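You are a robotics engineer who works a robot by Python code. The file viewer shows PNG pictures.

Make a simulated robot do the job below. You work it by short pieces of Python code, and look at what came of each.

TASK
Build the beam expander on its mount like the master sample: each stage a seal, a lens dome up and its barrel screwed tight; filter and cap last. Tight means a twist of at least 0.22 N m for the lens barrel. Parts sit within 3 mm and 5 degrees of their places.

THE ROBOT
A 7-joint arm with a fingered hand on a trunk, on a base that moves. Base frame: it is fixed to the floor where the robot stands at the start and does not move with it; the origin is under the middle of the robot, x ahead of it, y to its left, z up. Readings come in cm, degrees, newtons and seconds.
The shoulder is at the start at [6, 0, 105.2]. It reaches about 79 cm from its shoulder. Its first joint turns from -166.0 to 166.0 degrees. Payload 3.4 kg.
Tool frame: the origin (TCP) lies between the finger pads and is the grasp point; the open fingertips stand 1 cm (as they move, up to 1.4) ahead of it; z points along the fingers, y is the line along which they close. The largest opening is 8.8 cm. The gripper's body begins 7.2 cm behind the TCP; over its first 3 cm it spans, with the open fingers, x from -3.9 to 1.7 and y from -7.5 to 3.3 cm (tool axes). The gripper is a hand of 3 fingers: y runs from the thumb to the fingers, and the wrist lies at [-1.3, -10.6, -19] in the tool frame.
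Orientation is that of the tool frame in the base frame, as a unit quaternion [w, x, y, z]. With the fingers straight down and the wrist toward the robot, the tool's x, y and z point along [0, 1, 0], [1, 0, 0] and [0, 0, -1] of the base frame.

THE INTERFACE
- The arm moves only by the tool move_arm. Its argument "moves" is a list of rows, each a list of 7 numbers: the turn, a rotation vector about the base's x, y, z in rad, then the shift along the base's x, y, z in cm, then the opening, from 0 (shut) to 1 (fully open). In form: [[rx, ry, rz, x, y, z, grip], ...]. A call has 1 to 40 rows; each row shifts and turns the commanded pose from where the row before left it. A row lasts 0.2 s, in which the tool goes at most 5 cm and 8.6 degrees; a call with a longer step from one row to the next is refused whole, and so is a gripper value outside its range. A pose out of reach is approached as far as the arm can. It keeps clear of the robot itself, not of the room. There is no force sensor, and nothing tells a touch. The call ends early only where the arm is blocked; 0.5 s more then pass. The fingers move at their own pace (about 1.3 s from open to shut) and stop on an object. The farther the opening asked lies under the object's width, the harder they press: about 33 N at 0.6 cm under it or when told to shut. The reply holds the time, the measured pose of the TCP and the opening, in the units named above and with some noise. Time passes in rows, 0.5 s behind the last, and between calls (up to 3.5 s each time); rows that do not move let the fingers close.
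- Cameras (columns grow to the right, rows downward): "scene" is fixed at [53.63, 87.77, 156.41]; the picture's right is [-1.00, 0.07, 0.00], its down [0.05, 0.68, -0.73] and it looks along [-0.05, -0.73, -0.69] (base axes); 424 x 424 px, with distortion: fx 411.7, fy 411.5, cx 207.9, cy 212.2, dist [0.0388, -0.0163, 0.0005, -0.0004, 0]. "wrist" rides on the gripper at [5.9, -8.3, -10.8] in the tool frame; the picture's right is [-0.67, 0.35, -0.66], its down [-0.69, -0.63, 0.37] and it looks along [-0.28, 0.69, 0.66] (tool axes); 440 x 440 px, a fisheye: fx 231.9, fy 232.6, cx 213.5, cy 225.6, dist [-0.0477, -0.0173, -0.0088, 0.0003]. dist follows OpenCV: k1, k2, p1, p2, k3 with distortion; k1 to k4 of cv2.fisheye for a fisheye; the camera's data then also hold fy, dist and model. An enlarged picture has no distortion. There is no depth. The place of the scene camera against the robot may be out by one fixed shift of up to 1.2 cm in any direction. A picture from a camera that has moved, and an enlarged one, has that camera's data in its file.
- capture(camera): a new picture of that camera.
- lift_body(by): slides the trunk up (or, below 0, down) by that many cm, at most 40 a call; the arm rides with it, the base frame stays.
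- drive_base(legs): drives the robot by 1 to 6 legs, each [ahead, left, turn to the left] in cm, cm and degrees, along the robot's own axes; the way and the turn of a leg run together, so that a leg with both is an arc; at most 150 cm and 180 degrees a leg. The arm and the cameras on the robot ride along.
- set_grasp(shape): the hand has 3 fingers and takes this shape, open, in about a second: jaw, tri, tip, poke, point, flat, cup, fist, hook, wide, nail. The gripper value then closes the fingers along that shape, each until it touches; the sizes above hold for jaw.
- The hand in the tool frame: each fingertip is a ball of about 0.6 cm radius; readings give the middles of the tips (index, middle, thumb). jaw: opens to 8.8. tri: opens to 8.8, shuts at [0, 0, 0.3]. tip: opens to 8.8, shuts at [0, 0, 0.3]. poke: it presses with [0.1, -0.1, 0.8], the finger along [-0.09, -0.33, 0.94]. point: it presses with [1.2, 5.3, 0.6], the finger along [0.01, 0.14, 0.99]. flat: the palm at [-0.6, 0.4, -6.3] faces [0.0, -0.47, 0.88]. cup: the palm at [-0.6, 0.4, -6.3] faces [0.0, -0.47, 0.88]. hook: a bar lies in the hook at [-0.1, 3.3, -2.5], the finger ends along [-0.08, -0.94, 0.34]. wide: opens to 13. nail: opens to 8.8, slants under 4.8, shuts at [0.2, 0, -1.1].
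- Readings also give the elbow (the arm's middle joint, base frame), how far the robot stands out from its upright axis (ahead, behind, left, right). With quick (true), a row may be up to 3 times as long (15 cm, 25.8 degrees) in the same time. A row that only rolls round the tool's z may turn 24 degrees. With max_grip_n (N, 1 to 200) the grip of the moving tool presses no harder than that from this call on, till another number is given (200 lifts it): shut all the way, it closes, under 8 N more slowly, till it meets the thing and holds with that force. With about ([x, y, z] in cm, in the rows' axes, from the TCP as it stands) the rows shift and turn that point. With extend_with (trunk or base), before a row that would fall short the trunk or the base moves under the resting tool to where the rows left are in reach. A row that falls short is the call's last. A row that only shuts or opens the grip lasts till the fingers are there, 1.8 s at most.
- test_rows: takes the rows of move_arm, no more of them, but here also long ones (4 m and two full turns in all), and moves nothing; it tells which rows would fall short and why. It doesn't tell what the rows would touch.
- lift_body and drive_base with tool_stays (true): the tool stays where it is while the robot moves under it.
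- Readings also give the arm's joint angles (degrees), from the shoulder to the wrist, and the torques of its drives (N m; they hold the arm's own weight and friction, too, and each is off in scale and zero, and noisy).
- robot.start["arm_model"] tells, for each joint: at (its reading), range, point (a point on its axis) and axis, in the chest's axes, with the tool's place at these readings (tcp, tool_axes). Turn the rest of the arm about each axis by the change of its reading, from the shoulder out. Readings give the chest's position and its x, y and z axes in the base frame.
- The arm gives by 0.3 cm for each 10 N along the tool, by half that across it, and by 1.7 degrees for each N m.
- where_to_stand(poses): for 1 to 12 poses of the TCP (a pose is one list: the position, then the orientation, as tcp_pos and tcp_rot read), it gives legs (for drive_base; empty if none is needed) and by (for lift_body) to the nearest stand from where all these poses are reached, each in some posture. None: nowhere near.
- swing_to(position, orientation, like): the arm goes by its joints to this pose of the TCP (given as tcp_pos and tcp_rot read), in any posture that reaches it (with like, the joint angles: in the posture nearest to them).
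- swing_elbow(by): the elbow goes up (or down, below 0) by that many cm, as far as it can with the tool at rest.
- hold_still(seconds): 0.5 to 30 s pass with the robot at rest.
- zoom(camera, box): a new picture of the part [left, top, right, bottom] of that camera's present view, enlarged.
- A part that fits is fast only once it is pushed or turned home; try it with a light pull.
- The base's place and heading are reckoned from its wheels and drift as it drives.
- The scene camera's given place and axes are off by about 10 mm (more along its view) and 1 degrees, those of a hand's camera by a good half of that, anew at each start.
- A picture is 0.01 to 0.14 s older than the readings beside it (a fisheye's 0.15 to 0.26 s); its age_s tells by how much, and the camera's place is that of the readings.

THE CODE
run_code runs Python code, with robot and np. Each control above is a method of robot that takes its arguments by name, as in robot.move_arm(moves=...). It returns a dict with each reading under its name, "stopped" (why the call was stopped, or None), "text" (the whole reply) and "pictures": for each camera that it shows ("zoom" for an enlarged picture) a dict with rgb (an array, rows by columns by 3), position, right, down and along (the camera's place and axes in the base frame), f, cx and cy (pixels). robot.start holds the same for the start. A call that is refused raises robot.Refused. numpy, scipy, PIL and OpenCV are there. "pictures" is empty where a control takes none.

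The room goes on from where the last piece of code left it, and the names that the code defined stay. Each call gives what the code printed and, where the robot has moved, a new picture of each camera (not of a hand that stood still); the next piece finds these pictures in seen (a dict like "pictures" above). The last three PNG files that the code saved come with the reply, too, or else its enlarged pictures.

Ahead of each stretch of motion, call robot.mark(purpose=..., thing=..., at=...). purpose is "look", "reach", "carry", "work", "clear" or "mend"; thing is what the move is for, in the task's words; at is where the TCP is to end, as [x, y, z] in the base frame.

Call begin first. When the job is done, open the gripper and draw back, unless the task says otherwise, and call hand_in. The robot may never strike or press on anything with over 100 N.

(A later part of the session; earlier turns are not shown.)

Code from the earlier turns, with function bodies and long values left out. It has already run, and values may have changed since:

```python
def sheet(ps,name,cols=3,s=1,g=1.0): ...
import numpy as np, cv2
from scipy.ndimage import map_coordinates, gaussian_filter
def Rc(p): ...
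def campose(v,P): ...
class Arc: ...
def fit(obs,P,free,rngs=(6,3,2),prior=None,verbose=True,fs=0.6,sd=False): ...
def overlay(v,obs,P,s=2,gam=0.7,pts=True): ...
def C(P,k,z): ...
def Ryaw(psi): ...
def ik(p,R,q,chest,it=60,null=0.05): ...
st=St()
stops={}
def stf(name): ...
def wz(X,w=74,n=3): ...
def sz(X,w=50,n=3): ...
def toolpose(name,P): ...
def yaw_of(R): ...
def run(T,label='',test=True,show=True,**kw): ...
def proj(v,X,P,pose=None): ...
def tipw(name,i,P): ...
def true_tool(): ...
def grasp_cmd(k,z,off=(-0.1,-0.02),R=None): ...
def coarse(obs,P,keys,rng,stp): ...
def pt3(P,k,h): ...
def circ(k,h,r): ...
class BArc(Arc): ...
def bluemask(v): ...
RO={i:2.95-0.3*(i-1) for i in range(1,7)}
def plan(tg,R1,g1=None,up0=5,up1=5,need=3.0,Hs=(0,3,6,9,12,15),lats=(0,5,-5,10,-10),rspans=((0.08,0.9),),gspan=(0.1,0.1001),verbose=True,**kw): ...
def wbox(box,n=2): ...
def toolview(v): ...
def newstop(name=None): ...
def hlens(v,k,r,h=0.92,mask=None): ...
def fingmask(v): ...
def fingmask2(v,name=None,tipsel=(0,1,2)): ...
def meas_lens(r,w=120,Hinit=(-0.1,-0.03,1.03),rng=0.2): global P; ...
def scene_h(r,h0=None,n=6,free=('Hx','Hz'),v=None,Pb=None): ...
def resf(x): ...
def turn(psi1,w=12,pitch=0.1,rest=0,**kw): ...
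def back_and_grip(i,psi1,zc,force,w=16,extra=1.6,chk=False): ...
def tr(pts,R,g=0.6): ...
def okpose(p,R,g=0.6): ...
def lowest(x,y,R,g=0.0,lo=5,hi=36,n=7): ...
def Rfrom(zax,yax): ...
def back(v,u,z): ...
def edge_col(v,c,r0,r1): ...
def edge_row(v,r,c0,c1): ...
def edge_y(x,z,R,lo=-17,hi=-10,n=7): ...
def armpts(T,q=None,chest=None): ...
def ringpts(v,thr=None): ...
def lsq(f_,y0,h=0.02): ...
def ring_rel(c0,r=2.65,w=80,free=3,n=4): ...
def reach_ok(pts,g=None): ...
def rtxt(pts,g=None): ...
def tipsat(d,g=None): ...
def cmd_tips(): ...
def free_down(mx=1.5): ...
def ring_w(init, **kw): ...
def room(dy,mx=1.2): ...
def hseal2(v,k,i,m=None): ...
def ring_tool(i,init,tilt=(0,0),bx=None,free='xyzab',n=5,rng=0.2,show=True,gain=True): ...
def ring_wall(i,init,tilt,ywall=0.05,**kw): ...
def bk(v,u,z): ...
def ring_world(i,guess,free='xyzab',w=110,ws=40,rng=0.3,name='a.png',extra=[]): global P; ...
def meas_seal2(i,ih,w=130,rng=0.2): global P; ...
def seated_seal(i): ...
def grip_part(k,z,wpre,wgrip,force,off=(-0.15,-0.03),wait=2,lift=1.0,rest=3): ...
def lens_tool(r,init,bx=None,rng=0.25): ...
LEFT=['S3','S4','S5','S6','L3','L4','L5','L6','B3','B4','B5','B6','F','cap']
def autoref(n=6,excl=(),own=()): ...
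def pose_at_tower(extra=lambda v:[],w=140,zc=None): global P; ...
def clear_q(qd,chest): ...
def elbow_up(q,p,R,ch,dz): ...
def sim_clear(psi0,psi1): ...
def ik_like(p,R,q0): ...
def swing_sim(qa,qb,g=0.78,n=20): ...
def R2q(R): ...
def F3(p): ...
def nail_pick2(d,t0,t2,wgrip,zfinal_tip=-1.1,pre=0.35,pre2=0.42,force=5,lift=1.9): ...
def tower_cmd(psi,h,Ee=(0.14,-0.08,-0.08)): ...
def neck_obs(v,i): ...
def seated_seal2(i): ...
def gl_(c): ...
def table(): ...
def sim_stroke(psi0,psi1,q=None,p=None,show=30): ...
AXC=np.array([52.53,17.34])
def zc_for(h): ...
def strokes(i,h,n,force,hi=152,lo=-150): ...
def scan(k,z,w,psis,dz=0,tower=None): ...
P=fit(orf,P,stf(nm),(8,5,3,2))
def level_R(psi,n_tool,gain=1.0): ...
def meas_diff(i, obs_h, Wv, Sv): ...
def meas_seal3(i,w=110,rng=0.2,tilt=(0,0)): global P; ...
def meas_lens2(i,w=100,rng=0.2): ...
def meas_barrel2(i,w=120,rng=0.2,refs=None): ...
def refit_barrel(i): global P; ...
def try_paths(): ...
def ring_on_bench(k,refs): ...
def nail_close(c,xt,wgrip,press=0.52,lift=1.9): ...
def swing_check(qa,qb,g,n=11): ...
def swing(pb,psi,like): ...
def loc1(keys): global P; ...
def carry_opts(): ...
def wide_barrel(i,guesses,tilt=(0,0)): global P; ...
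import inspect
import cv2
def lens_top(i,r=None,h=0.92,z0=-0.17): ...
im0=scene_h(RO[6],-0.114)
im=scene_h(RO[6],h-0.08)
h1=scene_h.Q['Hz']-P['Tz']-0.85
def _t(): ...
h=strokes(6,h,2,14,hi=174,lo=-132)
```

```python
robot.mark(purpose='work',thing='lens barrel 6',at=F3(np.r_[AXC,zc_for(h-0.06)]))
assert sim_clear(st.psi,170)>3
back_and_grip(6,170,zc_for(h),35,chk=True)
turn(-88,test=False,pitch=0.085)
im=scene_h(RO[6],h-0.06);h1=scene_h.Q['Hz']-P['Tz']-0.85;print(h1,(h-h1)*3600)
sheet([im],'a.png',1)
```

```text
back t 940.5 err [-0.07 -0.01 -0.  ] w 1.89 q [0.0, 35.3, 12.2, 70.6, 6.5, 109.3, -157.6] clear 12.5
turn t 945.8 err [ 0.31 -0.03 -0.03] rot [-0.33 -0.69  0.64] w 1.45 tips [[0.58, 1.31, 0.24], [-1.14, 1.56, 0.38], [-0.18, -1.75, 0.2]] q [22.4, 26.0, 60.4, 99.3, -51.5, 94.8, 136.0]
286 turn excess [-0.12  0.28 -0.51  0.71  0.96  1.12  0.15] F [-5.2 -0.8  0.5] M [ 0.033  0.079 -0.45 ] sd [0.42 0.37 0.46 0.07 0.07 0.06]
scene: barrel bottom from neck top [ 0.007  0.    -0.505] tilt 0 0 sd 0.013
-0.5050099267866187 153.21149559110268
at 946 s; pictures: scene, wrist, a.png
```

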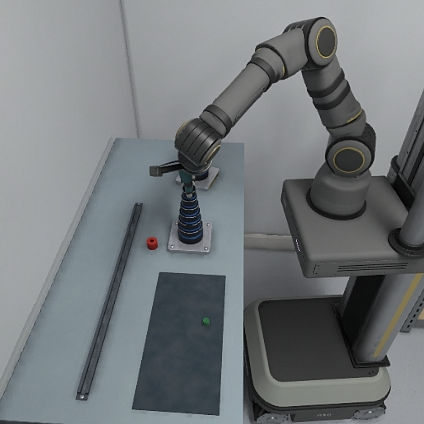

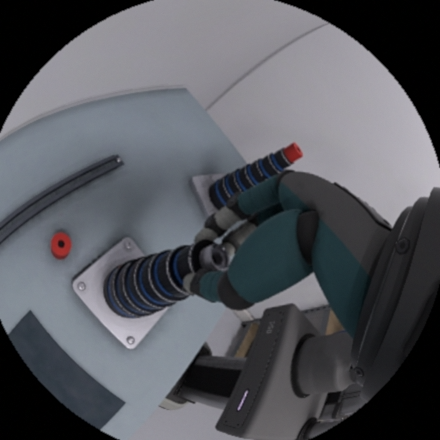

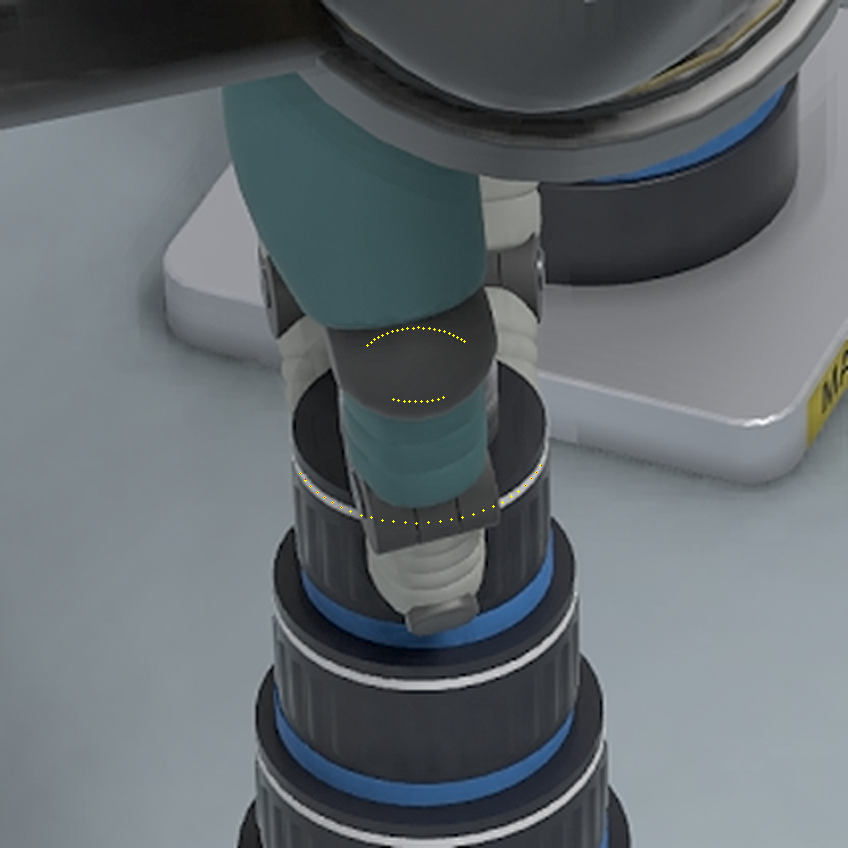

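```python
P['Tz']+=2.15;st.stage=7;st.tower=P['Tz']+0.85;print(P['Tz'],RO,LEFT,P['Fr'],P['hf'],P['hm'],P['capr'],P['hc'])
scan('F',86.3,3.0,[-90,-60,-45,-30,-15,0,15])
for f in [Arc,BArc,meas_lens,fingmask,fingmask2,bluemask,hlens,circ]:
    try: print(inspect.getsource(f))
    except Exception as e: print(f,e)
```

```text
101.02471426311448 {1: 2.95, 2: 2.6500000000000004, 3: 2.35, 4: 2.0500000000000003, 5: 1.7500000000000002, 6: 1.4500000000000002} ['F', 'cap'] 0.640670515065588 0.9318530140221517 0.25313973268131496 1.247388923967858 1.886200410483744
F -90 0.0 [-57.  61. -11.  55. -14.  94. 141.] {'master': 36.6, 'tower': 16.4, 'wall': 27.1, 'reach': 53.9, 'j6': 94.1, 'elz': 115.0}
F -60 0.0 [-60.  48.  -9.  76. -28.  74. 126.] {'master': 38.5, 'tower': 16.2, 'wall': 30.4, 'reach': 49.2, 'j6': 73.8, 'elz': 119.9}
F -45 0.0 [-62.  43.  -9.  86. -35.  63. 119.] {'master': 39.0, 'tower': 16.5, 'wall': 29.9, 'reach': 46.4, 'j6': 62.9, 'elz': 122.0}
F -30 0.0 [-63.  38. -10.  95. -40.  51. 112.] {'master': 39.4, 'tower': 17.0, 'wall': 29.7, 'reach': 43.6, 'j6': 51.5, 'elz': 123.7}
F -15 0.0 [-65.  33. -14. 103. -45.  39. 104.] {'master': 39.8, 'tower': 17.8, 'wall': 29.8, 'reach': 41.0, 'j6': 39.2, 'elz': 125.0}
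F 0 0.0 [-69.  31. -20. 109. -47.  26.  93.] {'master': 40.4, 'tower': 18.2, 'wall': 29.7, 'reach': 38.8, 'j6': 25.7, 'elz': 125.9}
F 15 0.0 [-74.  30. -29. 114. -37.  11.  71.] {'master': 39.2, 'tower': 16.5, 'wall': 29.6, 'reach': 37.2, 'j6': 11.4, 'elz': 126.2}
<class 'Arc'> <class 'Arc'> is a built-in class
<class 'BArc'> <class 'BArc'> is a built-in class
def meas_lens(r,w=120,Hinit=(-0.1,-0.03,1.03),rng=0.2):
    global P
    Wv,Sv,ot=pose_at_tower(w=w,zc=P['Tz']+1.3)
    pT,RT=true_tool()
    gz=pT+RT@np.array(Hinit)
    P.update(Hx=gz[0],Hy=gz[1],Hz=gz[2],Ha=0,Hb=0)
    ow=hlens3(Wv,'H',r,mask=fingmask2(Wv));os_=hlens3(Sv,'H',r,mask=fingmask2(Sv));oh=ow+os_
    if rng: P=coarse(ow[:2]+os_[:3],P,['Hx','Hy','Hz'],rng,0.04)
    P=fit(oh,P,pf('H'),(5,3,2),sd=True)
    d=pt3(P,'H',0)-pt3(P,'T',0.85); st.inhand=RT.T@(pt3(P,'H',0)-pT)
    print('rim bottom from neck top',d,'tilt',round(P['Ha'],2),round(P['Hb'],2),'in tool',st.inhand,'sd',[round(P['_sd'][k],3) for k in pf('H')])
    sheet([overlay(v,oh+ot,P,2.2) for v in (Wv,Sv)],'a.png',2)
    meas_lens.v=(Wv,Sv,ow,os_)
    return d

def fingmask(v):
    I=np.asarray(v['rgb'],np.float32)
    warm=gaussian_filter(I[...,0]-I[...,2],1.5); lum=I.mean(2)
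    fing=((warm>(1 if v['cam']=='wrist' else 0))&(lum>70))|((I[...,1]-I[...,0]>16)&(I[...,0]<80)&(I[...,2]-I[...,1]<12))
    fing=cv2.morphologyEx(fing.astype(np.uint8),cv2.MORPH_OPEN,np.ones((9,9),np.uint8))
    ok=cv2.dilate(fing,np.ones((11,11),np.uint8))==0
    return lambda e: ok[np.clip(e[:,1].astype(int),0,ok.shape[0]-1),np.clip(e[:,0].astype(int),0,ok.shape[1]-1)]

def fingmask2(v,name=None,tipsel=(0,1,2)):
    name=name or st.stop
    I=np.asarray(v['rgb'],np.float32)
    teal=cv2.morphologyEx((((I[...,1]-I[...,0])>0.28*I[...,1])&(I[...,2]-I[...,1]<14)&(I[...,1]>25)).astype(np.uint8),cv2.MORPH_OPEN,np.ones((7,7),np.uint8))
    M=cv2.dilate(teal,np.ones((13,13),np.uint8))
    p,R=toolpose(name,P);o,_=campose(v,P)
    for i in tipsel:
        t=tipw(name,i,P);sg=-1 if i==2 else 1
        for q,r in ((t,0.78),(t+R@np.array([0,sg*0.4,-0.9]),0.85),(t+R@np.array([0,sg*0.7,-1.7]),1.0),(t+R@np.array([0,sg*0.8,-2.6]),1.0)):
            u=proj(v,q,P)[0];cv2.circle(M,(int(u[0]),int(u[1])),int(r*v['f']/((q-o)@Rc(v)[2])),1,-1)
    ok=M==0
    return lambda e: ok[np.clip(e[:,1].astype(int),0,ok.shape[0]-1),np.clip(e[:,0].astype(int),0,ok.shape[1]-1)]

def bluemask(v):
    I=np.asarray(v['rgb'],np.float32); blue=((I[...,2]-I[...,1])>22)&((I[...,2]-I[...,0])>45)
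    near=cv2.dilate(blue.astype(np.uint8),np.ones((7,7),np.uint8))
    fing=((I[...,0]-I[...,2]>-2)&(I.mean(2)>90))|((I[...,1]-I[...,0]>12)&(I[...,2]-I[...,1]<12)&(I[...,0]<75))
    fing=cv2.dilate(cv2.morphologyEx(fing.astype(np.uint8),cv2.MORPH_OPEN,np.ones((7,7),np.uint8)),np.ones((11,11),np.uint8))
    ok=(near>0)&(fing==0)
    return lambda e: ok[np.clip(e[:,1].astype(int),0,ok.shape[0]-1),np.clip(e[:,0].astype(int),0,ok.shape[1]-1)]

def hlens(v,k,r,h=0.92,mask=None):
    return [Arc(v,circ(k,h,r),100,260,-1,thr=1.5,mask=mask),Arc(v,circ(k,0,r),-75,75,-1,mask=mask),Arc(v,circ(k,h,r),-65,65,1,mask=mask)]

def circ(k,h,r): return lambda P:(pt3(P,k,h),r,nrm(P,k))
at 946 s; pictures: none, as the robot has not moved
```

```python
robot.mark(purpose='clear',thing='lens barrel 6',at=F3(st.cp+[0,0,4]))
run([(st.cp,st.cR,4.5/8.8)],'open',test=False,show=False,max_grip_n=20);st.held=0
tg=C(P,'F',88.8)
T=plan(tg,Ryaw(-25),g1=3.0/8.8,up0=4,up1=5,Hs=(0,1.5,3),lats=(0,),need=3.5,gspan=(0.4,0.4001))
for p,R,gg in T: print(p.round(1),round(yaw_of(R)),round(gg*8.8,1))
assert plan.clear>3
robot.mark(purpose='reach',thing='filter',at=F3(tg))
r=run(T+[T[-1]]*2,'hover F');st.psi=-25
Vr,orf=loc1(['F'])
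Pb=dict(P);Pb['Tz']-=2.15
def _t():
    v=sz(pt3(P,'T',0.0),44,6);Q=dict(Pb);Q.update(Hx=P['Tx'],Hy=P['Ty'],Hz=Pb['Tz']+0.85-0.51,Ha=0,Hb=0)
    o=[Arc(v,circ('H',1.5,1.45),-70,70,'ridge'),Arc(v,circ('H',2.62,0.67),125,235,1),Arc(v,circ('H',2.62,0.67),-25,25,1)]
    Q=fit(o,Q,['Hx','Hz'],(4,3,2),sd=True);print('B6',pt3(Q,'H',0)-pt3(Q,'T',0.85));return overlay(v,o,Q,2)
sheet([overlay(Vr['F'],orf,P,2),_t()],'a.png',2)
```

```text
plan rows 14 H,lat,rs (3, 0, (0.08, 0.9)) {'master': 17.9, 'tower': 3.2, 'wall': 22.0, 'reach': 46.9, 'j6': 78.5, 'elz': 120.6} {'master': (0, 6), 'wall': (0, 13), 'tower': (2, 0)} [-11.  50.  59.  98. -83.  79. 123.]
[ 52.5  17.3 101.7] -88 4.5
[ 52.5  17.8 103.9] -88 4.5
[ 52.3  20.  106.1] -84 4.5
[ 51.9  23.7 107.2] -77 4.5
[ 51.6  27.3 107.4] -70 4.5
[ 51.3  30.6 106.8] -62 3.0
[ 51.   33.6 105.7] -55 3.0
[ 50.7  36.4 104.1] -47 3.0
[ 50.5  38.8 101.7] -40 3.0
[50.4 40.5 98.3] -32 3.0
[50.3 41.3 94.6] -27 3.0
[50.3 41.5 91.7] -25 3.0
[50.3 41.5 89.8] -25 3.0
[50.3 41.5 88.8] -25 3.0
hover F t 950.5 tcp [50.24 41.5  88.84] err [-0.03  0.02  0.04] rot err [-0.03  0.25 -0.32] w 2.86 tips [[0.53, 2.04, 0.27], [-0.89, 2.08, 0.4], [0.02, -2.16, 0.33]] q [-10.4, 49.6, 58.9, 97.4, -82.7, 78.8, 122.5] tq [1.01, -7.09, 2.07, -3.24, -0.48, 0.18, 0.03]
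n 59 med|r| 0.04 out 0%
tool [50.463 41.535 88.899] true-cmd [0.194 0.057 0.099] sd {'n180_t0': 0.011919545359458984, 'n180_t1': 0.019625589914061325, 'n180_t2': 0.03212724796393985}
n 60 med|r| 0.06 out 0%
B6 [ 0.02   0.    -0.519]
at 951 s; pictures: scene, wrist, a.png
```

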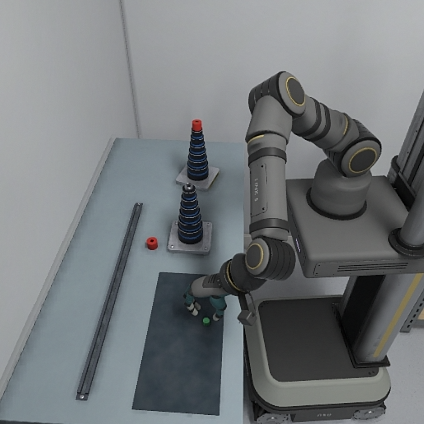

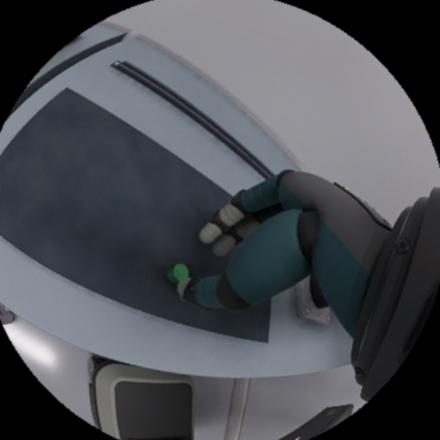

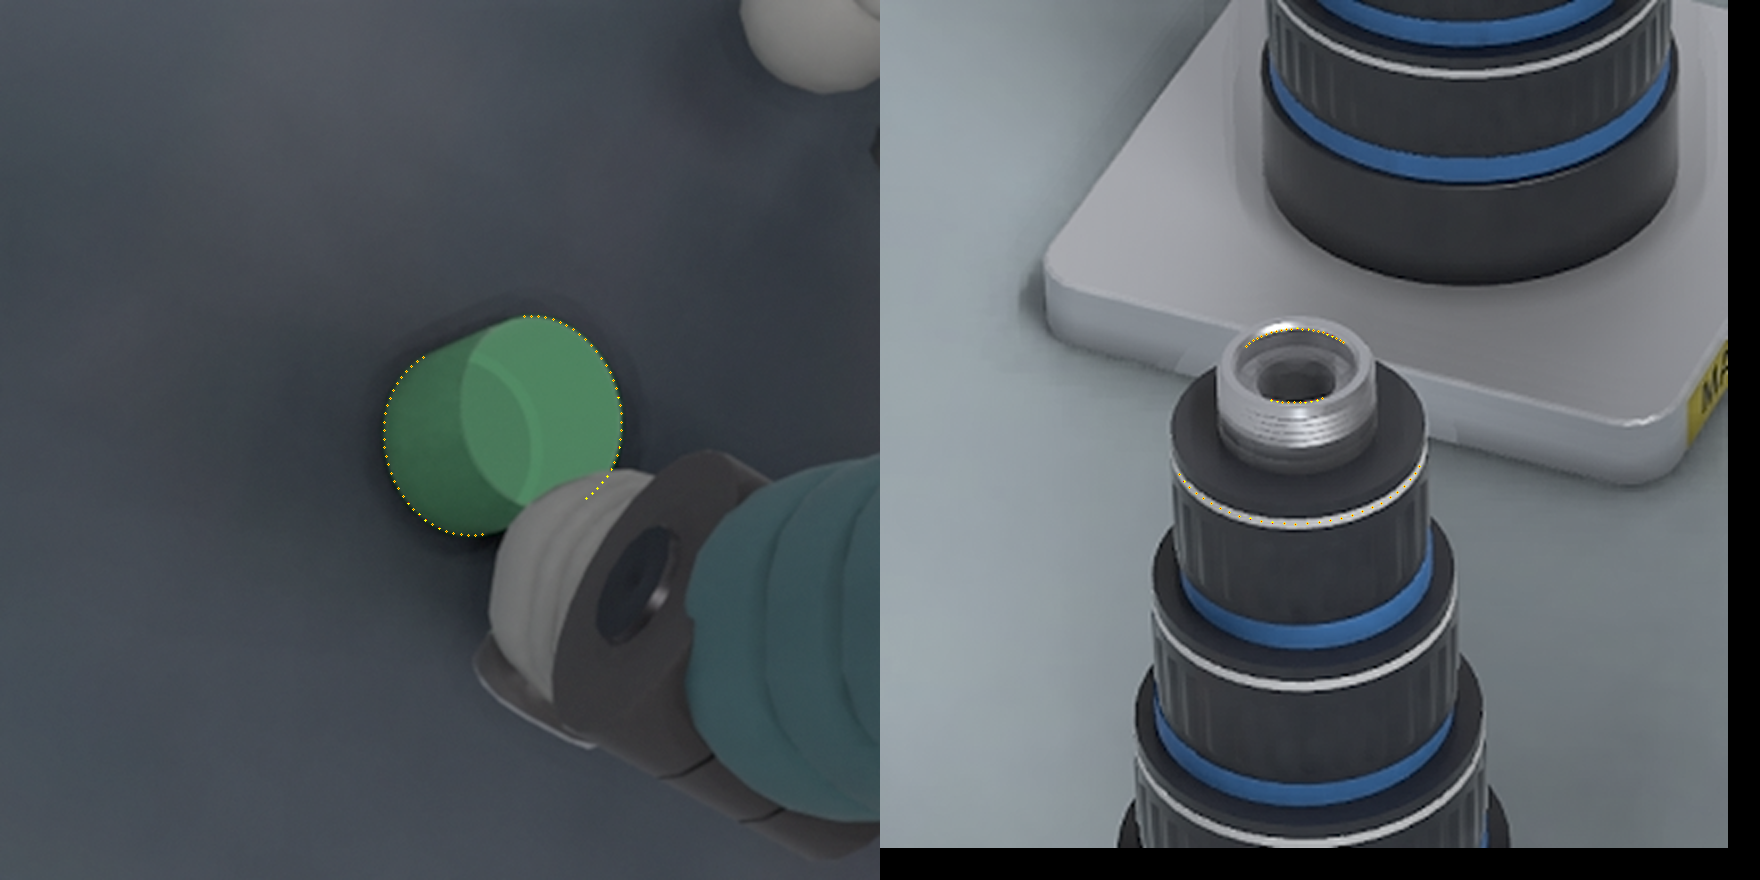

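```python
robot.mark(purpose='reach',thing='filter',at=F3(grasp_cmd('F',86.34,(-0.17,-0.08))))
grip_part('F',86.34,2.8,0.58,4.5,off=(-0.17,-0.08));st.held=0.65
def greenmask(v):
    I=np.asarray(v['rgb'],np.float32);gr=((I[...,1]-I[...,0])>0.2*I[...,1])&((I[...,1]-I[...,2])>0.12*I[...,1])
    ok=cv2.dilate(gr.astype(np.uint8),np.ones((7,7),np.uint8))>0
    return lambda e: ok[np.clip(e[:,1].astype(int),0,ok.shape[0]-1),np.clip(e[:,0].astype(int),0,ok.shape[1]-1)]
def hfilt(v,k,mask=None):
    r=P['Fr'];hh=P['hf']
    return [Arc(v,circ(k,0,r),-80,80,-1,'g',mask=mask),Arc(v,circ(k,hh,r),100,260,-1,'g',mask=mask),Arc(v,circ(k,hh,r),-70,70,0,thr=1.0,mask=mask)]
def filt_tool(init):
    v=wbox([165,225,235,295],4);q=toolview(v);Pq=dict(P);newstop()
    Pq.update(Hx=init[0],Hy=-init[1],Hz=-init[2],Ha=0,Hb=0)
    o=hfilt(q,'H',mask=fingmask(q));Pq=coarse(o,Pq,['Hx','Hy'],0.25,0.03);Pq=fit(o,Pq,['Hx','Hy','Ha','Hb'],(6,3,2),{'Ha':(0,2),'Hb':(0,2)})
    c=np.array([Pq['Hx'],-Pq['Hy'],-Pq['Hz']]);print('filter bottom in tool',c.round(3),'tilt',round(Pq['Ha'],2),round(Pq['Hb'],2));filt_tool.img=overlay(q,o,Pq,2);return c
c=filt_tool((-0.2,-0.08,1.05))
sheet([filt_tool.img,overlay(sz(st.p+[0,0,-0.5],30,4),[],P,2)],'a.png',2)
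```

```text
at [50.31 41.53 86.4 ] w 2.72
grip F t 954.6 tcp [50.15 41.5  87.34] err [-0.07 -0.04  0.1 ] rot err [-0.12  0.19 -0.32] w 1.03 tips [[0.41, 0.92, 0.37], [-0.9, 1.01, 0.34], [0.06, -1.03, 0.15]] q [-11.7, 50.9, 56.8, 97.6, -83.8, 77.5, 124.2] tq [0.42, -6.73, 1.97, -3.55, -0.52, 0.26, 0.01]
n 4 med|r| 0.21 out 0%
filter bottom in tool [-0.34   0.077  1.05 ] tilt -0.0 -0.03
at 955 s; pictures: scene, wrist, a.png
```

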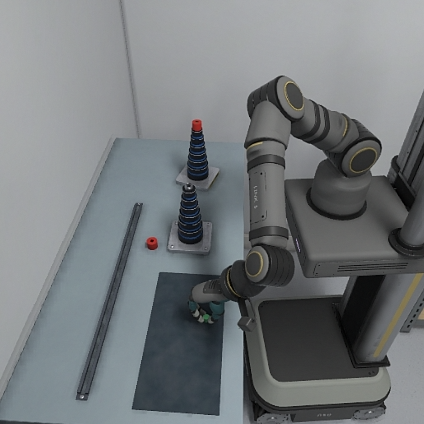

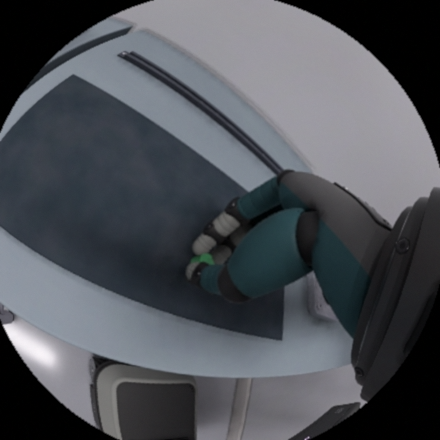

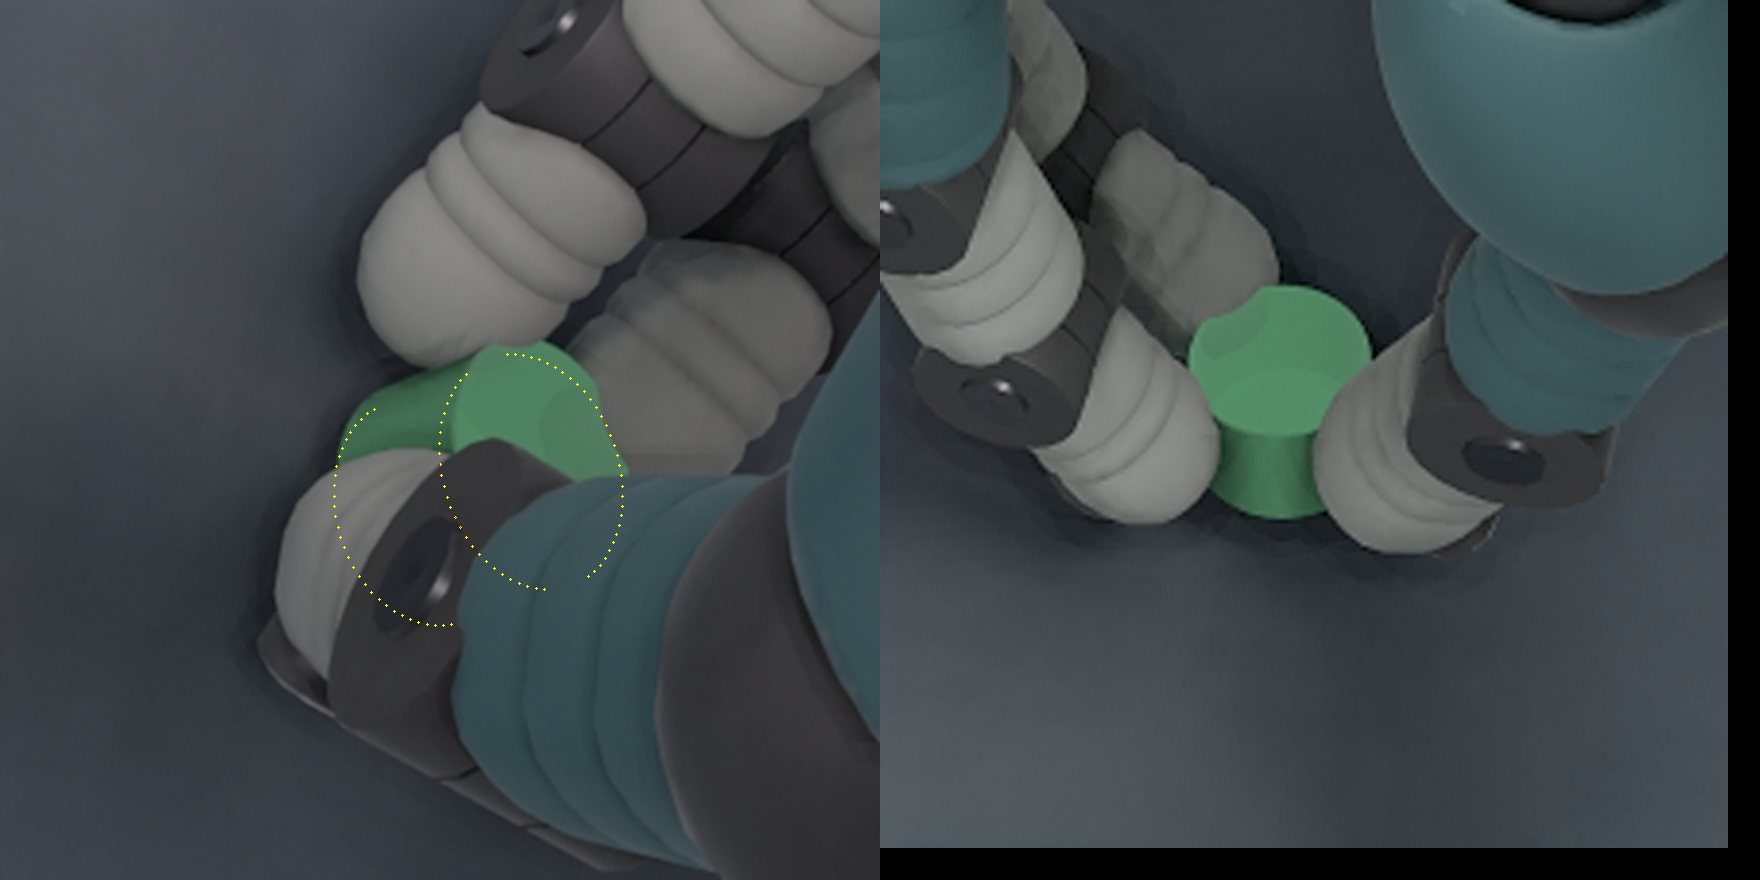

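```python
def gmask(v):
    I=np.asarray(v['rgb'],np.float32);Is=gaussian_filter(I,(1,1,0))
    gr=((Is[...,1]-Is[...,0])>0.2*Is[...,1])&((Is[...,1]-Is[...,2])>0.12*Is[...,1])
    return gr
def filt_obs(v,k='H',tips=True):
    near=greenmask(v);nm=st.stop;o,_=campose(v,P);p,R=toolpose(nm,P)
    M=np.zeros(v['rgb'].shape[:2],np.uint8)
    for i in ((2,) if v['cam']=='wrist' else (0,2)):
        t=tipw(nm,i,P);sg=-1 if i==2 else 1
        for q,r in ((t,0.66),(t+R@np.array([0,sg*0.4,-0.9]),0.72),(t+R@np.array([0,sg*0.8,-1.6]),0.85),(t+R@np.array([0,sg*0.9,-2.4]),0.85),(t+R@np.array([0,sg*1.0,-3.2]),0.9)):
            u=proj(v,q,P)[0];cv2.circle(M,(int(u[0]),int(u[1])),int(r*v['f']/((q-o)@Rc(v)[2])),1,-1)
    ok=M==0
    m=lambda e: near(e)&ok[np.clip(e[:,1].astype(int),0,ok.shape[0]-1),np.clip(e[:,0].astype(int),0,ok.shape[1]-1)]
    return hfilt(v,k,mask=m)
def _t():
    nm=newstop();pT,RT=true_tool();gz=pT+RT@np.array([-0.25,0.0,1.05])
    Wv=wz(gz+[0,0,0.5],60,4);Sv=sz(gz+[0,0,0.5],24,4)
    ow=filt_obs(Wv);os_=filt_obs(Sv);ims=[]
    Q=dict(P);Q.update(Hx=gz[0],Hy=gz[1],Hz=gz[2],Ha=0,Hb=0)
    Q1=coarse(ow,Q,['Hx','Hy'],0.3,0.03);Q1=fit(ow,Q1,['Hx','Hy'],(6,3,2));print('wrist: in tool',RT.T@(pt3(Q1,'H',0)-pT))
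    Q2=coarse(os_,Q1,['Hx','Hz'],0.3,0.03);Q2=fit(os_,Q2,['Hx','Hz','Ha','Hb'],(6,3,2));print('scene',pt3(Q2,'H',0),Q2['Ha'],Q2['Hb'],'tool',pT)
    sheet([overlay(Wv,ow,Q1,2),overlay(Sv,os_,Q2,2)],'a.png',2);return RT.T@(pt3(Q1,'H',0)-pT)
c=_t()
```

```text
n 23 med|r| 0.18 out 9%
wrist: in tool [-0.299  0.185  1.05 ]
n 49 med|r| 0.48 out 4%
scene [50.204 41.074 85.873] 1.1633931212359303 -3.5075671842398717 tool [50.277 41.427 87.393]
at 955 s; pictures: a.png
```

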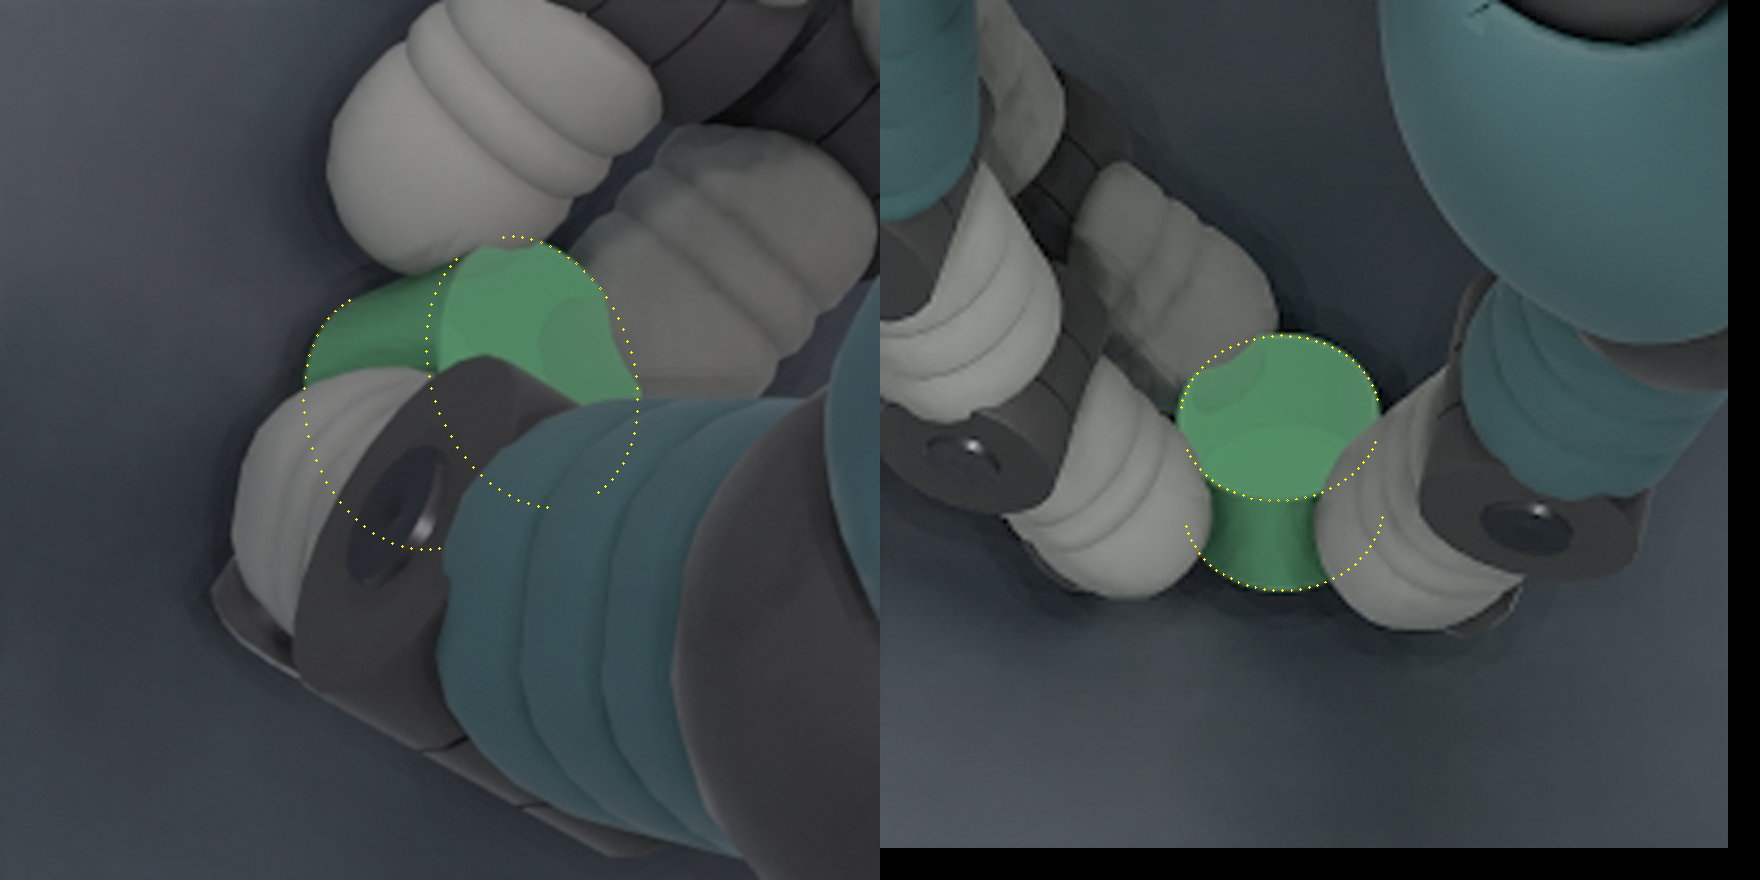

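```python
def _t():
    nm=newstop();Q=dict(P)
    pT,RT=toolpose(nm,Q);want=st.cp+np.array([0.17,0.05,0.03])
    for j in range(3): Q[nm+'_t%d'%j]=Q.get(nm+'_t%d'%j,0)+(want-pT)[j]
    pT,RT=toolpose(nm,Q);print(pT-st.cp)
    gz=pT+RT@np.array([-0.22,0.05,0.95])
    Wv=wz(gz+[0,0,0.5],60,4);Sv=sz(gz+[0,0,0.5],24,4)
    ow=filt_obs(Wv);os_=filt_obs(Sv)
    for z in (0.8,0.9,1.0,1.1):
        gz=pT+RT@np.array([-0.22,0.05,z]);Q.update(Hx=gz[0],Hy=gz[1],Hz=gz[2],Ha=0,Hb=0)
        Q1=coarse(ow,Q,['Hx','Hy'],0.24,0.02);Q1=fit(ow,Q1,['Hx','Hy','Ha','Hb'],(8,5,3),{'Ha':(0,3),'Hb':(0,3)});print(z,'wrist: in tool',(RT.T@(pt3(Q1,'H',0)-pT)).round(3),round(Q1['Ha'],1),round(Q1['Hb'],1),pt3(Q1,'H',0).round(3))
        if z==1.0: Qk=Q1
    Q2=coarse(os_,Qk,['Hx','Hz'],0.3,0.03);Q2=fit(os_,Q2,['Hx','Hz','Ha','Hb'],(6,3,2));print('scene',pt3(Q2,'H',0),Q2['Ha'],Q2['Hb'],'tool',pT)
    sheet([overlay(Wv,ow,Qk,2),overlay(Sv,os_,Q2,2)],'a.png',2)
_t()
```

```text
[0.17 0.05 0.03]
n 32 med|r| 0.17 out 9%
0.8 wrist: in tool [-0.181 -0.039  0.8  ] 1.6 -3.5 [50.275 41.441 86.472]
n 31 med|r| 0.26 out 3%
0.9 wrist: in tool [-0.225  0.043  0.9  ] 1.6 -3.6 [50.331 41.366 86.372]
n 33 med|r| 0.45 out 3%
1.0 wrist: in tool [-0.268  0.125  1.   ] 1.4 -3.6 [50.386 41.292 86.272]
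n 33 med|r| 0.57 out 6%
1.1 wrist: in tool [-0.312  0.21   1.1  ] 1.1 -3.6 [50.443 41.216 86.172]
n 49 med|r| 0.34 out 2%
scene [50.222 41.292 86.21 ] 1.3420650686451807 -3.4981351086626846 tool [50.389 41.591 87.271]
at 955 s; pictures: a.png
```

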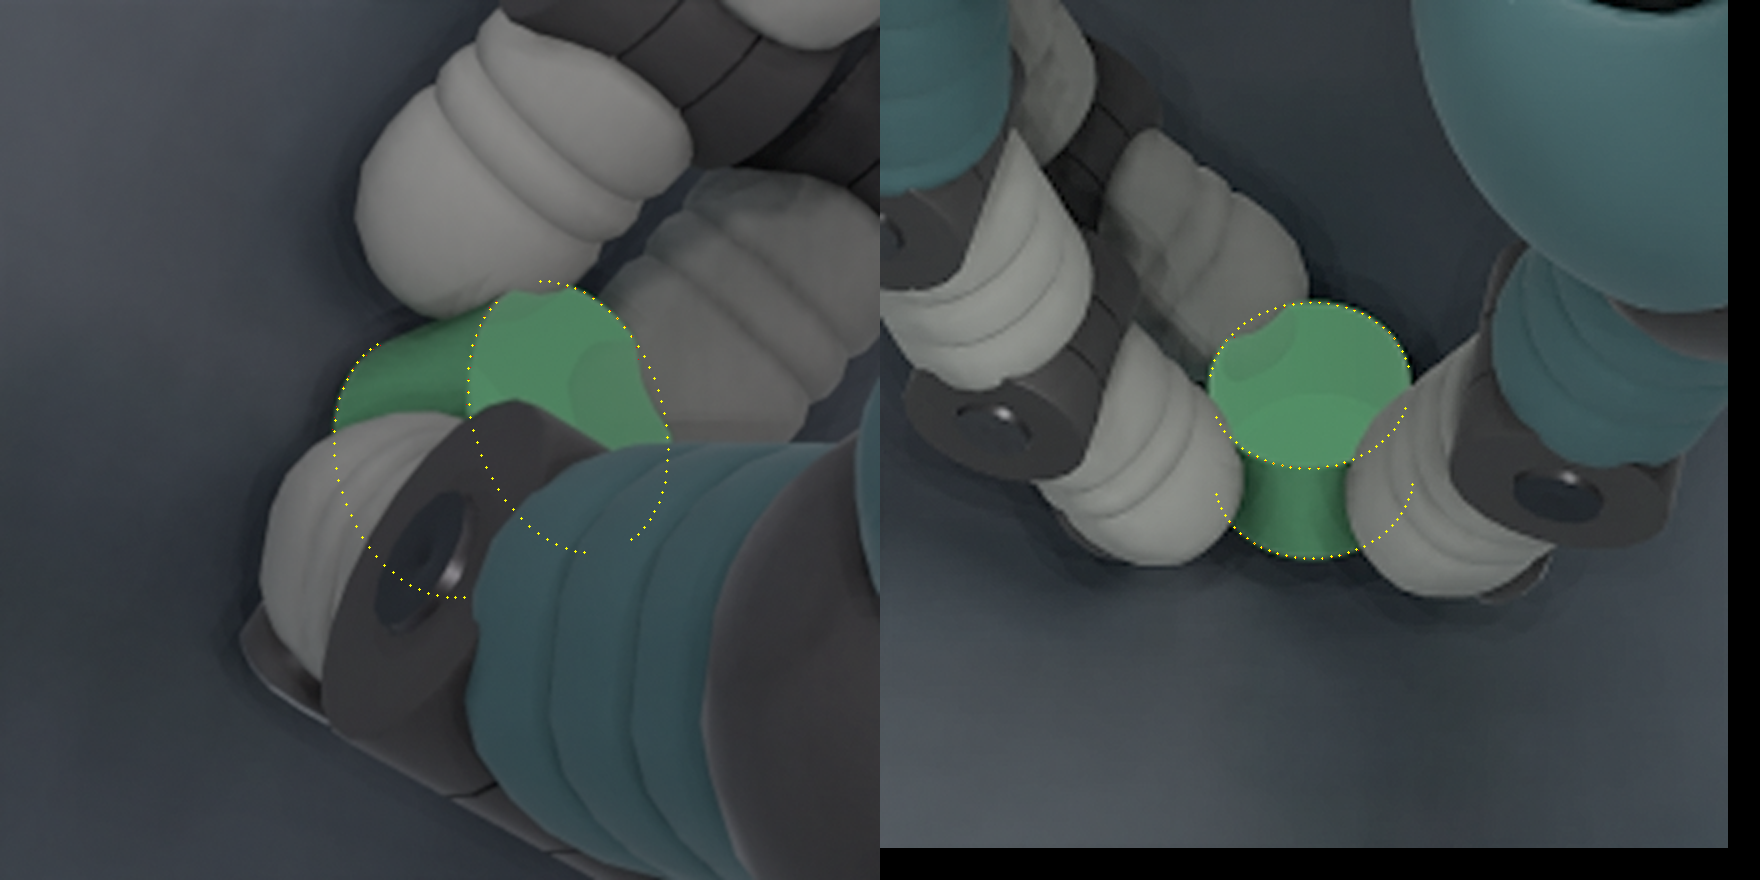

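```python
robot.mark(purpose='mend',thing='filter',at=F3(st.cp+[0,0,-0.72]))
p=st.cp.copy()
T=[(p+[0,0,-1.0*k],st.cR,st.g) for k in (0.2,0.6,0.9,1,1)]
run(T,'filter back on mat',test=False)
p=st.cp.copy()
T=[(p,st.cR,1.9/8.8)]+[(p+[0,0,0.27],st.cR,1.9/8.8)]*4
run(T,'fingers up',test=False,max_grip_n=20);st.held=0
def filt_on_mat():
    global P
    nm=newstop();Sv=sz(C(P,'F',85.8),24,5);os_=filt_obs(Sv);Q=dict(P);Q.update(Hx=P['Fx'],Hy=P['Fy'],Hz=P['zt']+P['hm'],Ha=0,Hb=0)
    Q=coarse(os_,Q,['Hx','Hy'],0.3,0.03);Q=fit(os_,Q,['Hx','Hy'],(6,3,2));print('filter on mat',pt3(Q,'H',0),'was',P['Fx'],P['Fy'])
    Wv=wz(pt3(Q,'H',0.5),60,4);ow=filt_obs(Wv);ks=stf(nm)[:3]
    Q=coarse(ow,Q,ks,0.24,0.04);Q=fit(ow,Q,ks,(8,5,3,2),sd=True);pT,RT=toolpose(nm,Q)
    c=RT.T@(pt3(Q,'H',0)-pT);print('tool',pT,'true-cmd',pT-st.cp,'filter in tool',c,Q['_sd'])
    sheet([overlay(Wv,ow,Q,2),overlay(Sv,os_,Q,2)],'a.png',2);return c,Q
c,Qf=filt_on_mat()
```

```text
filter back on mat t 955.7 tcp [50.34 41.57 86.16] err [ 0.12  0.03 -0.08] rot err [-0.12  0.19 -0.32] w 1.03 tips [[0.41, 0.92, 0.37], [-0.9, 1.01, 0.34], [0.06, -1.03, 0.15]] q [-11.8, 52.6, 56.7, 97.7, -85.4, 77.4, 125.2] tq [0.37, -6.66, 1.94, -3.05, -0.57, 0.25, 0.05]
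fingers up t 957.5 tcp [50.34 41.62 86.46] err [ 0.12  0.08 -0.05] rot err [-0.12  0.19 -0.32] w 1.82 tips [[0.51, 1.5, 0.32], [-0.94, 1.62, 0.37], [0.01, -1.59, 0.35]] q [-11.7, 52.3, 56.9, 97.7, -85.1, 77.5, 125.0] tq [0.39, -6.92, 2.02, -3.43, -0.49, 0.26, 0.0]
n 92 med|r| 0.35 out 0%
filter on mat [50.26  41.323 85.312] was 50.26903489735034 41.47783419766289
n 62 med|r| 0.08 out 6%
tool [50.329 41.521 86.388] true-cmd [ 0.11  -0.02  -0.124] filter in tool [-0.205  0.025  1.076] {'n184_t0': 0.013596689675875316, 'n184_t1': 0.01961314873445777, 'n184_t2': 0.025952615332010234}
at 958 s; pictures: scene, wrist, a.png
```

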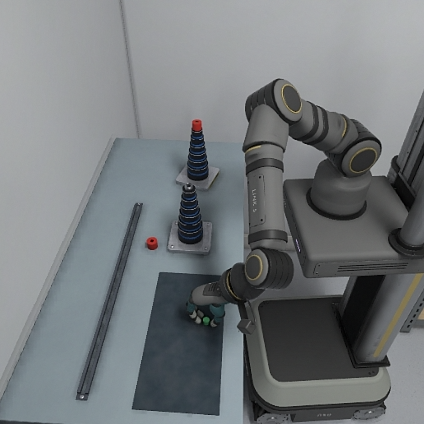

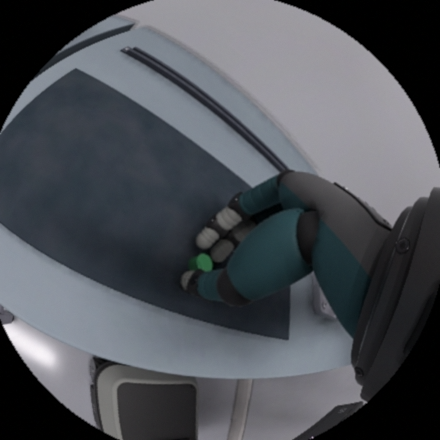

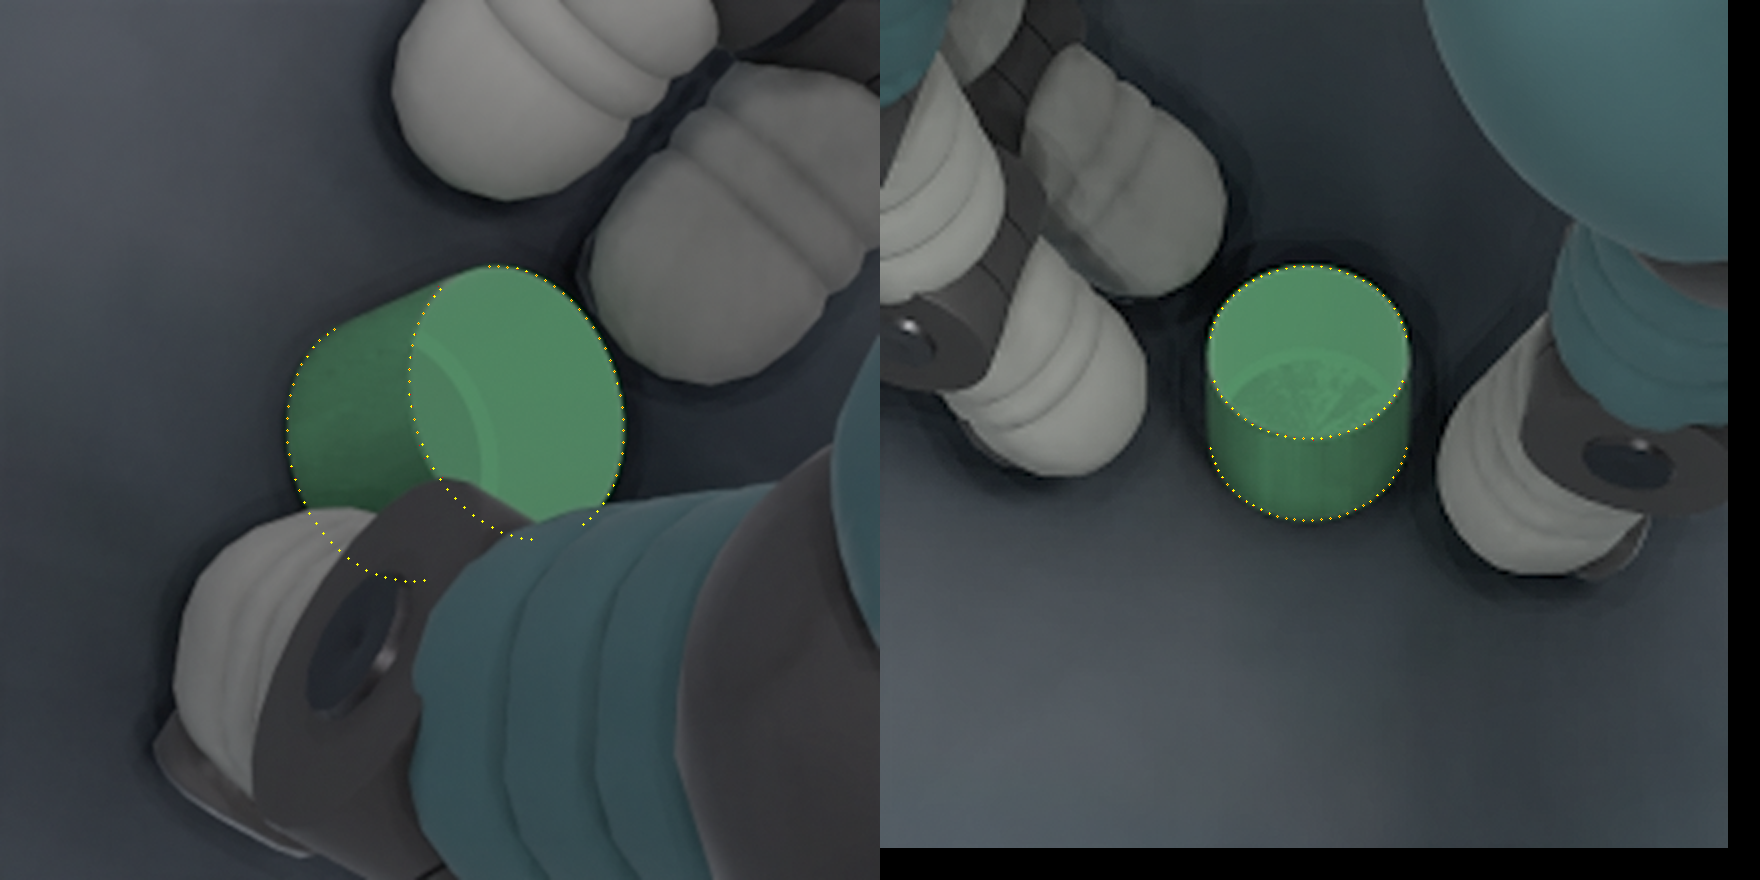

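```python
robot.mark(purpose='reach',thing='filter',at=F3(st.cp+[0,0,1]))
p=st.cp.copy();gg=0.6/8.8
T=[(p,st.cR,gg)]*3+[(p+[0,0,k],st.cR,gg) for k in (0.15,0.5,0.85,1,1,1,1)]
run(T,'grip F',test=False,max_grip_n=4);st.held=0.65
def filt_in_air(E):
    nm=newstop();Q=dict(P)
    pT,RT=toolpose(nm,Q);want=st.cp+np.array(E)
    for j in range(3): Q[nm+'_t%d'%j]=Q.get(nm+'_t%d'%j,0)+(want-pT)[j]
    pT,RT=toolpose(nm,Q)
    gz=pT+RT@np.array([-0.22,0.03,1.05])
    Wv=wz(gz+[0,0,0.5],60,4);Sv=sz(gz+[0,0,0.5],24,4)
    ow=filt_obs(Wv);os_=filt_obs(Sv)
    for z in (0.9,1.0,1.1,1.2):
        gz=pT+RT@np.array([-0.22,0.05,z]);Q.update(Hx=gz[0],Hy=gz[1],Hz=gz[2],Ha=0,Hb=0)
        Q1=coarse(ow,Q,['Hx','Hy'],0.24,0.02);Q1=fit(ow,Q1,['Hx','Hy','Ha','Hb'],(8,5,3),{'Ha':(0,3),'Hb':(0,3)});print(z,'wrist: in tool',(RT.T@(pt3(Q1,'H',0)-pT)).round(3),round(Q1['Ha'],1),round(Q1['Hb'],1),pt3(Q1,'H',0).round(3))
        if z==1.1: Qk=Q1
    Q2=coarse(os_,Qk,['Hx','Hz'],0.3,0.03);Q2=fit(os_,Q2,['Hx','Hz','Ha','Hb'],(6,3,2));print('scene',pt3(Q2,'H',0),Q2['Ha'],Q2['Hb'],'tool',pT)
    sheet([overlay(Wv,ow,Qk,2),overlay(Sv,os_,Q2,2)],'a.png',2);return Q2
Q2=filt_in_air((0.11,-0.02,-0.11))
```

```text
grip F t 960.1 tcp [50.17 41.54 87.53] err [-0.05 -0.    0.02] rot err [-0.12  0.19 -0.32] w 0.65 tips [[0.49, 0.91, 0.27], [-0.85, 0.92, 0.31], [0.0, -0.91, 0.31]] q [-11.3, 51.0, 57.6, 97.5, -84.0, 78.0, 123.9] tq [0.36, -6.68, 2.06, -3.65, -0.53, 0.26, 0.01]
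n 30 med|r| 0.36 out 7%
0.9 wrist: in tool [-0.123 -0.049  0.9  ] 0.7 -2.9 [50.229 41.428 86.502]
n 30 med|r| 0.18 out 3%
1.0 wrist: in tool [-0.165  0.033  1.   ] 0.4 -2.9 [50.285 41.355 86.402]
n 30 med|r| 0.15 out 3%
1.1 wrist: in tool [-0.207  0.113  1.1  ] 0.3 -3.0 [50.339 41.283 86.302]
n 32 med|r| 0.41 out 6%
1.2 wrist: in tool [-0.25   0.193  1.2  ] 0.2 -3.1 [50.393 41.21  86.202]
n 45 med|r| 0.22 out 2%
scene [50.338 41.283 86.24 ] -1.071082760080751 -2.5793246841715907 tool [50.329 41.521 87.401]
at 960 s; pictures: scene, wrist, a.png
```

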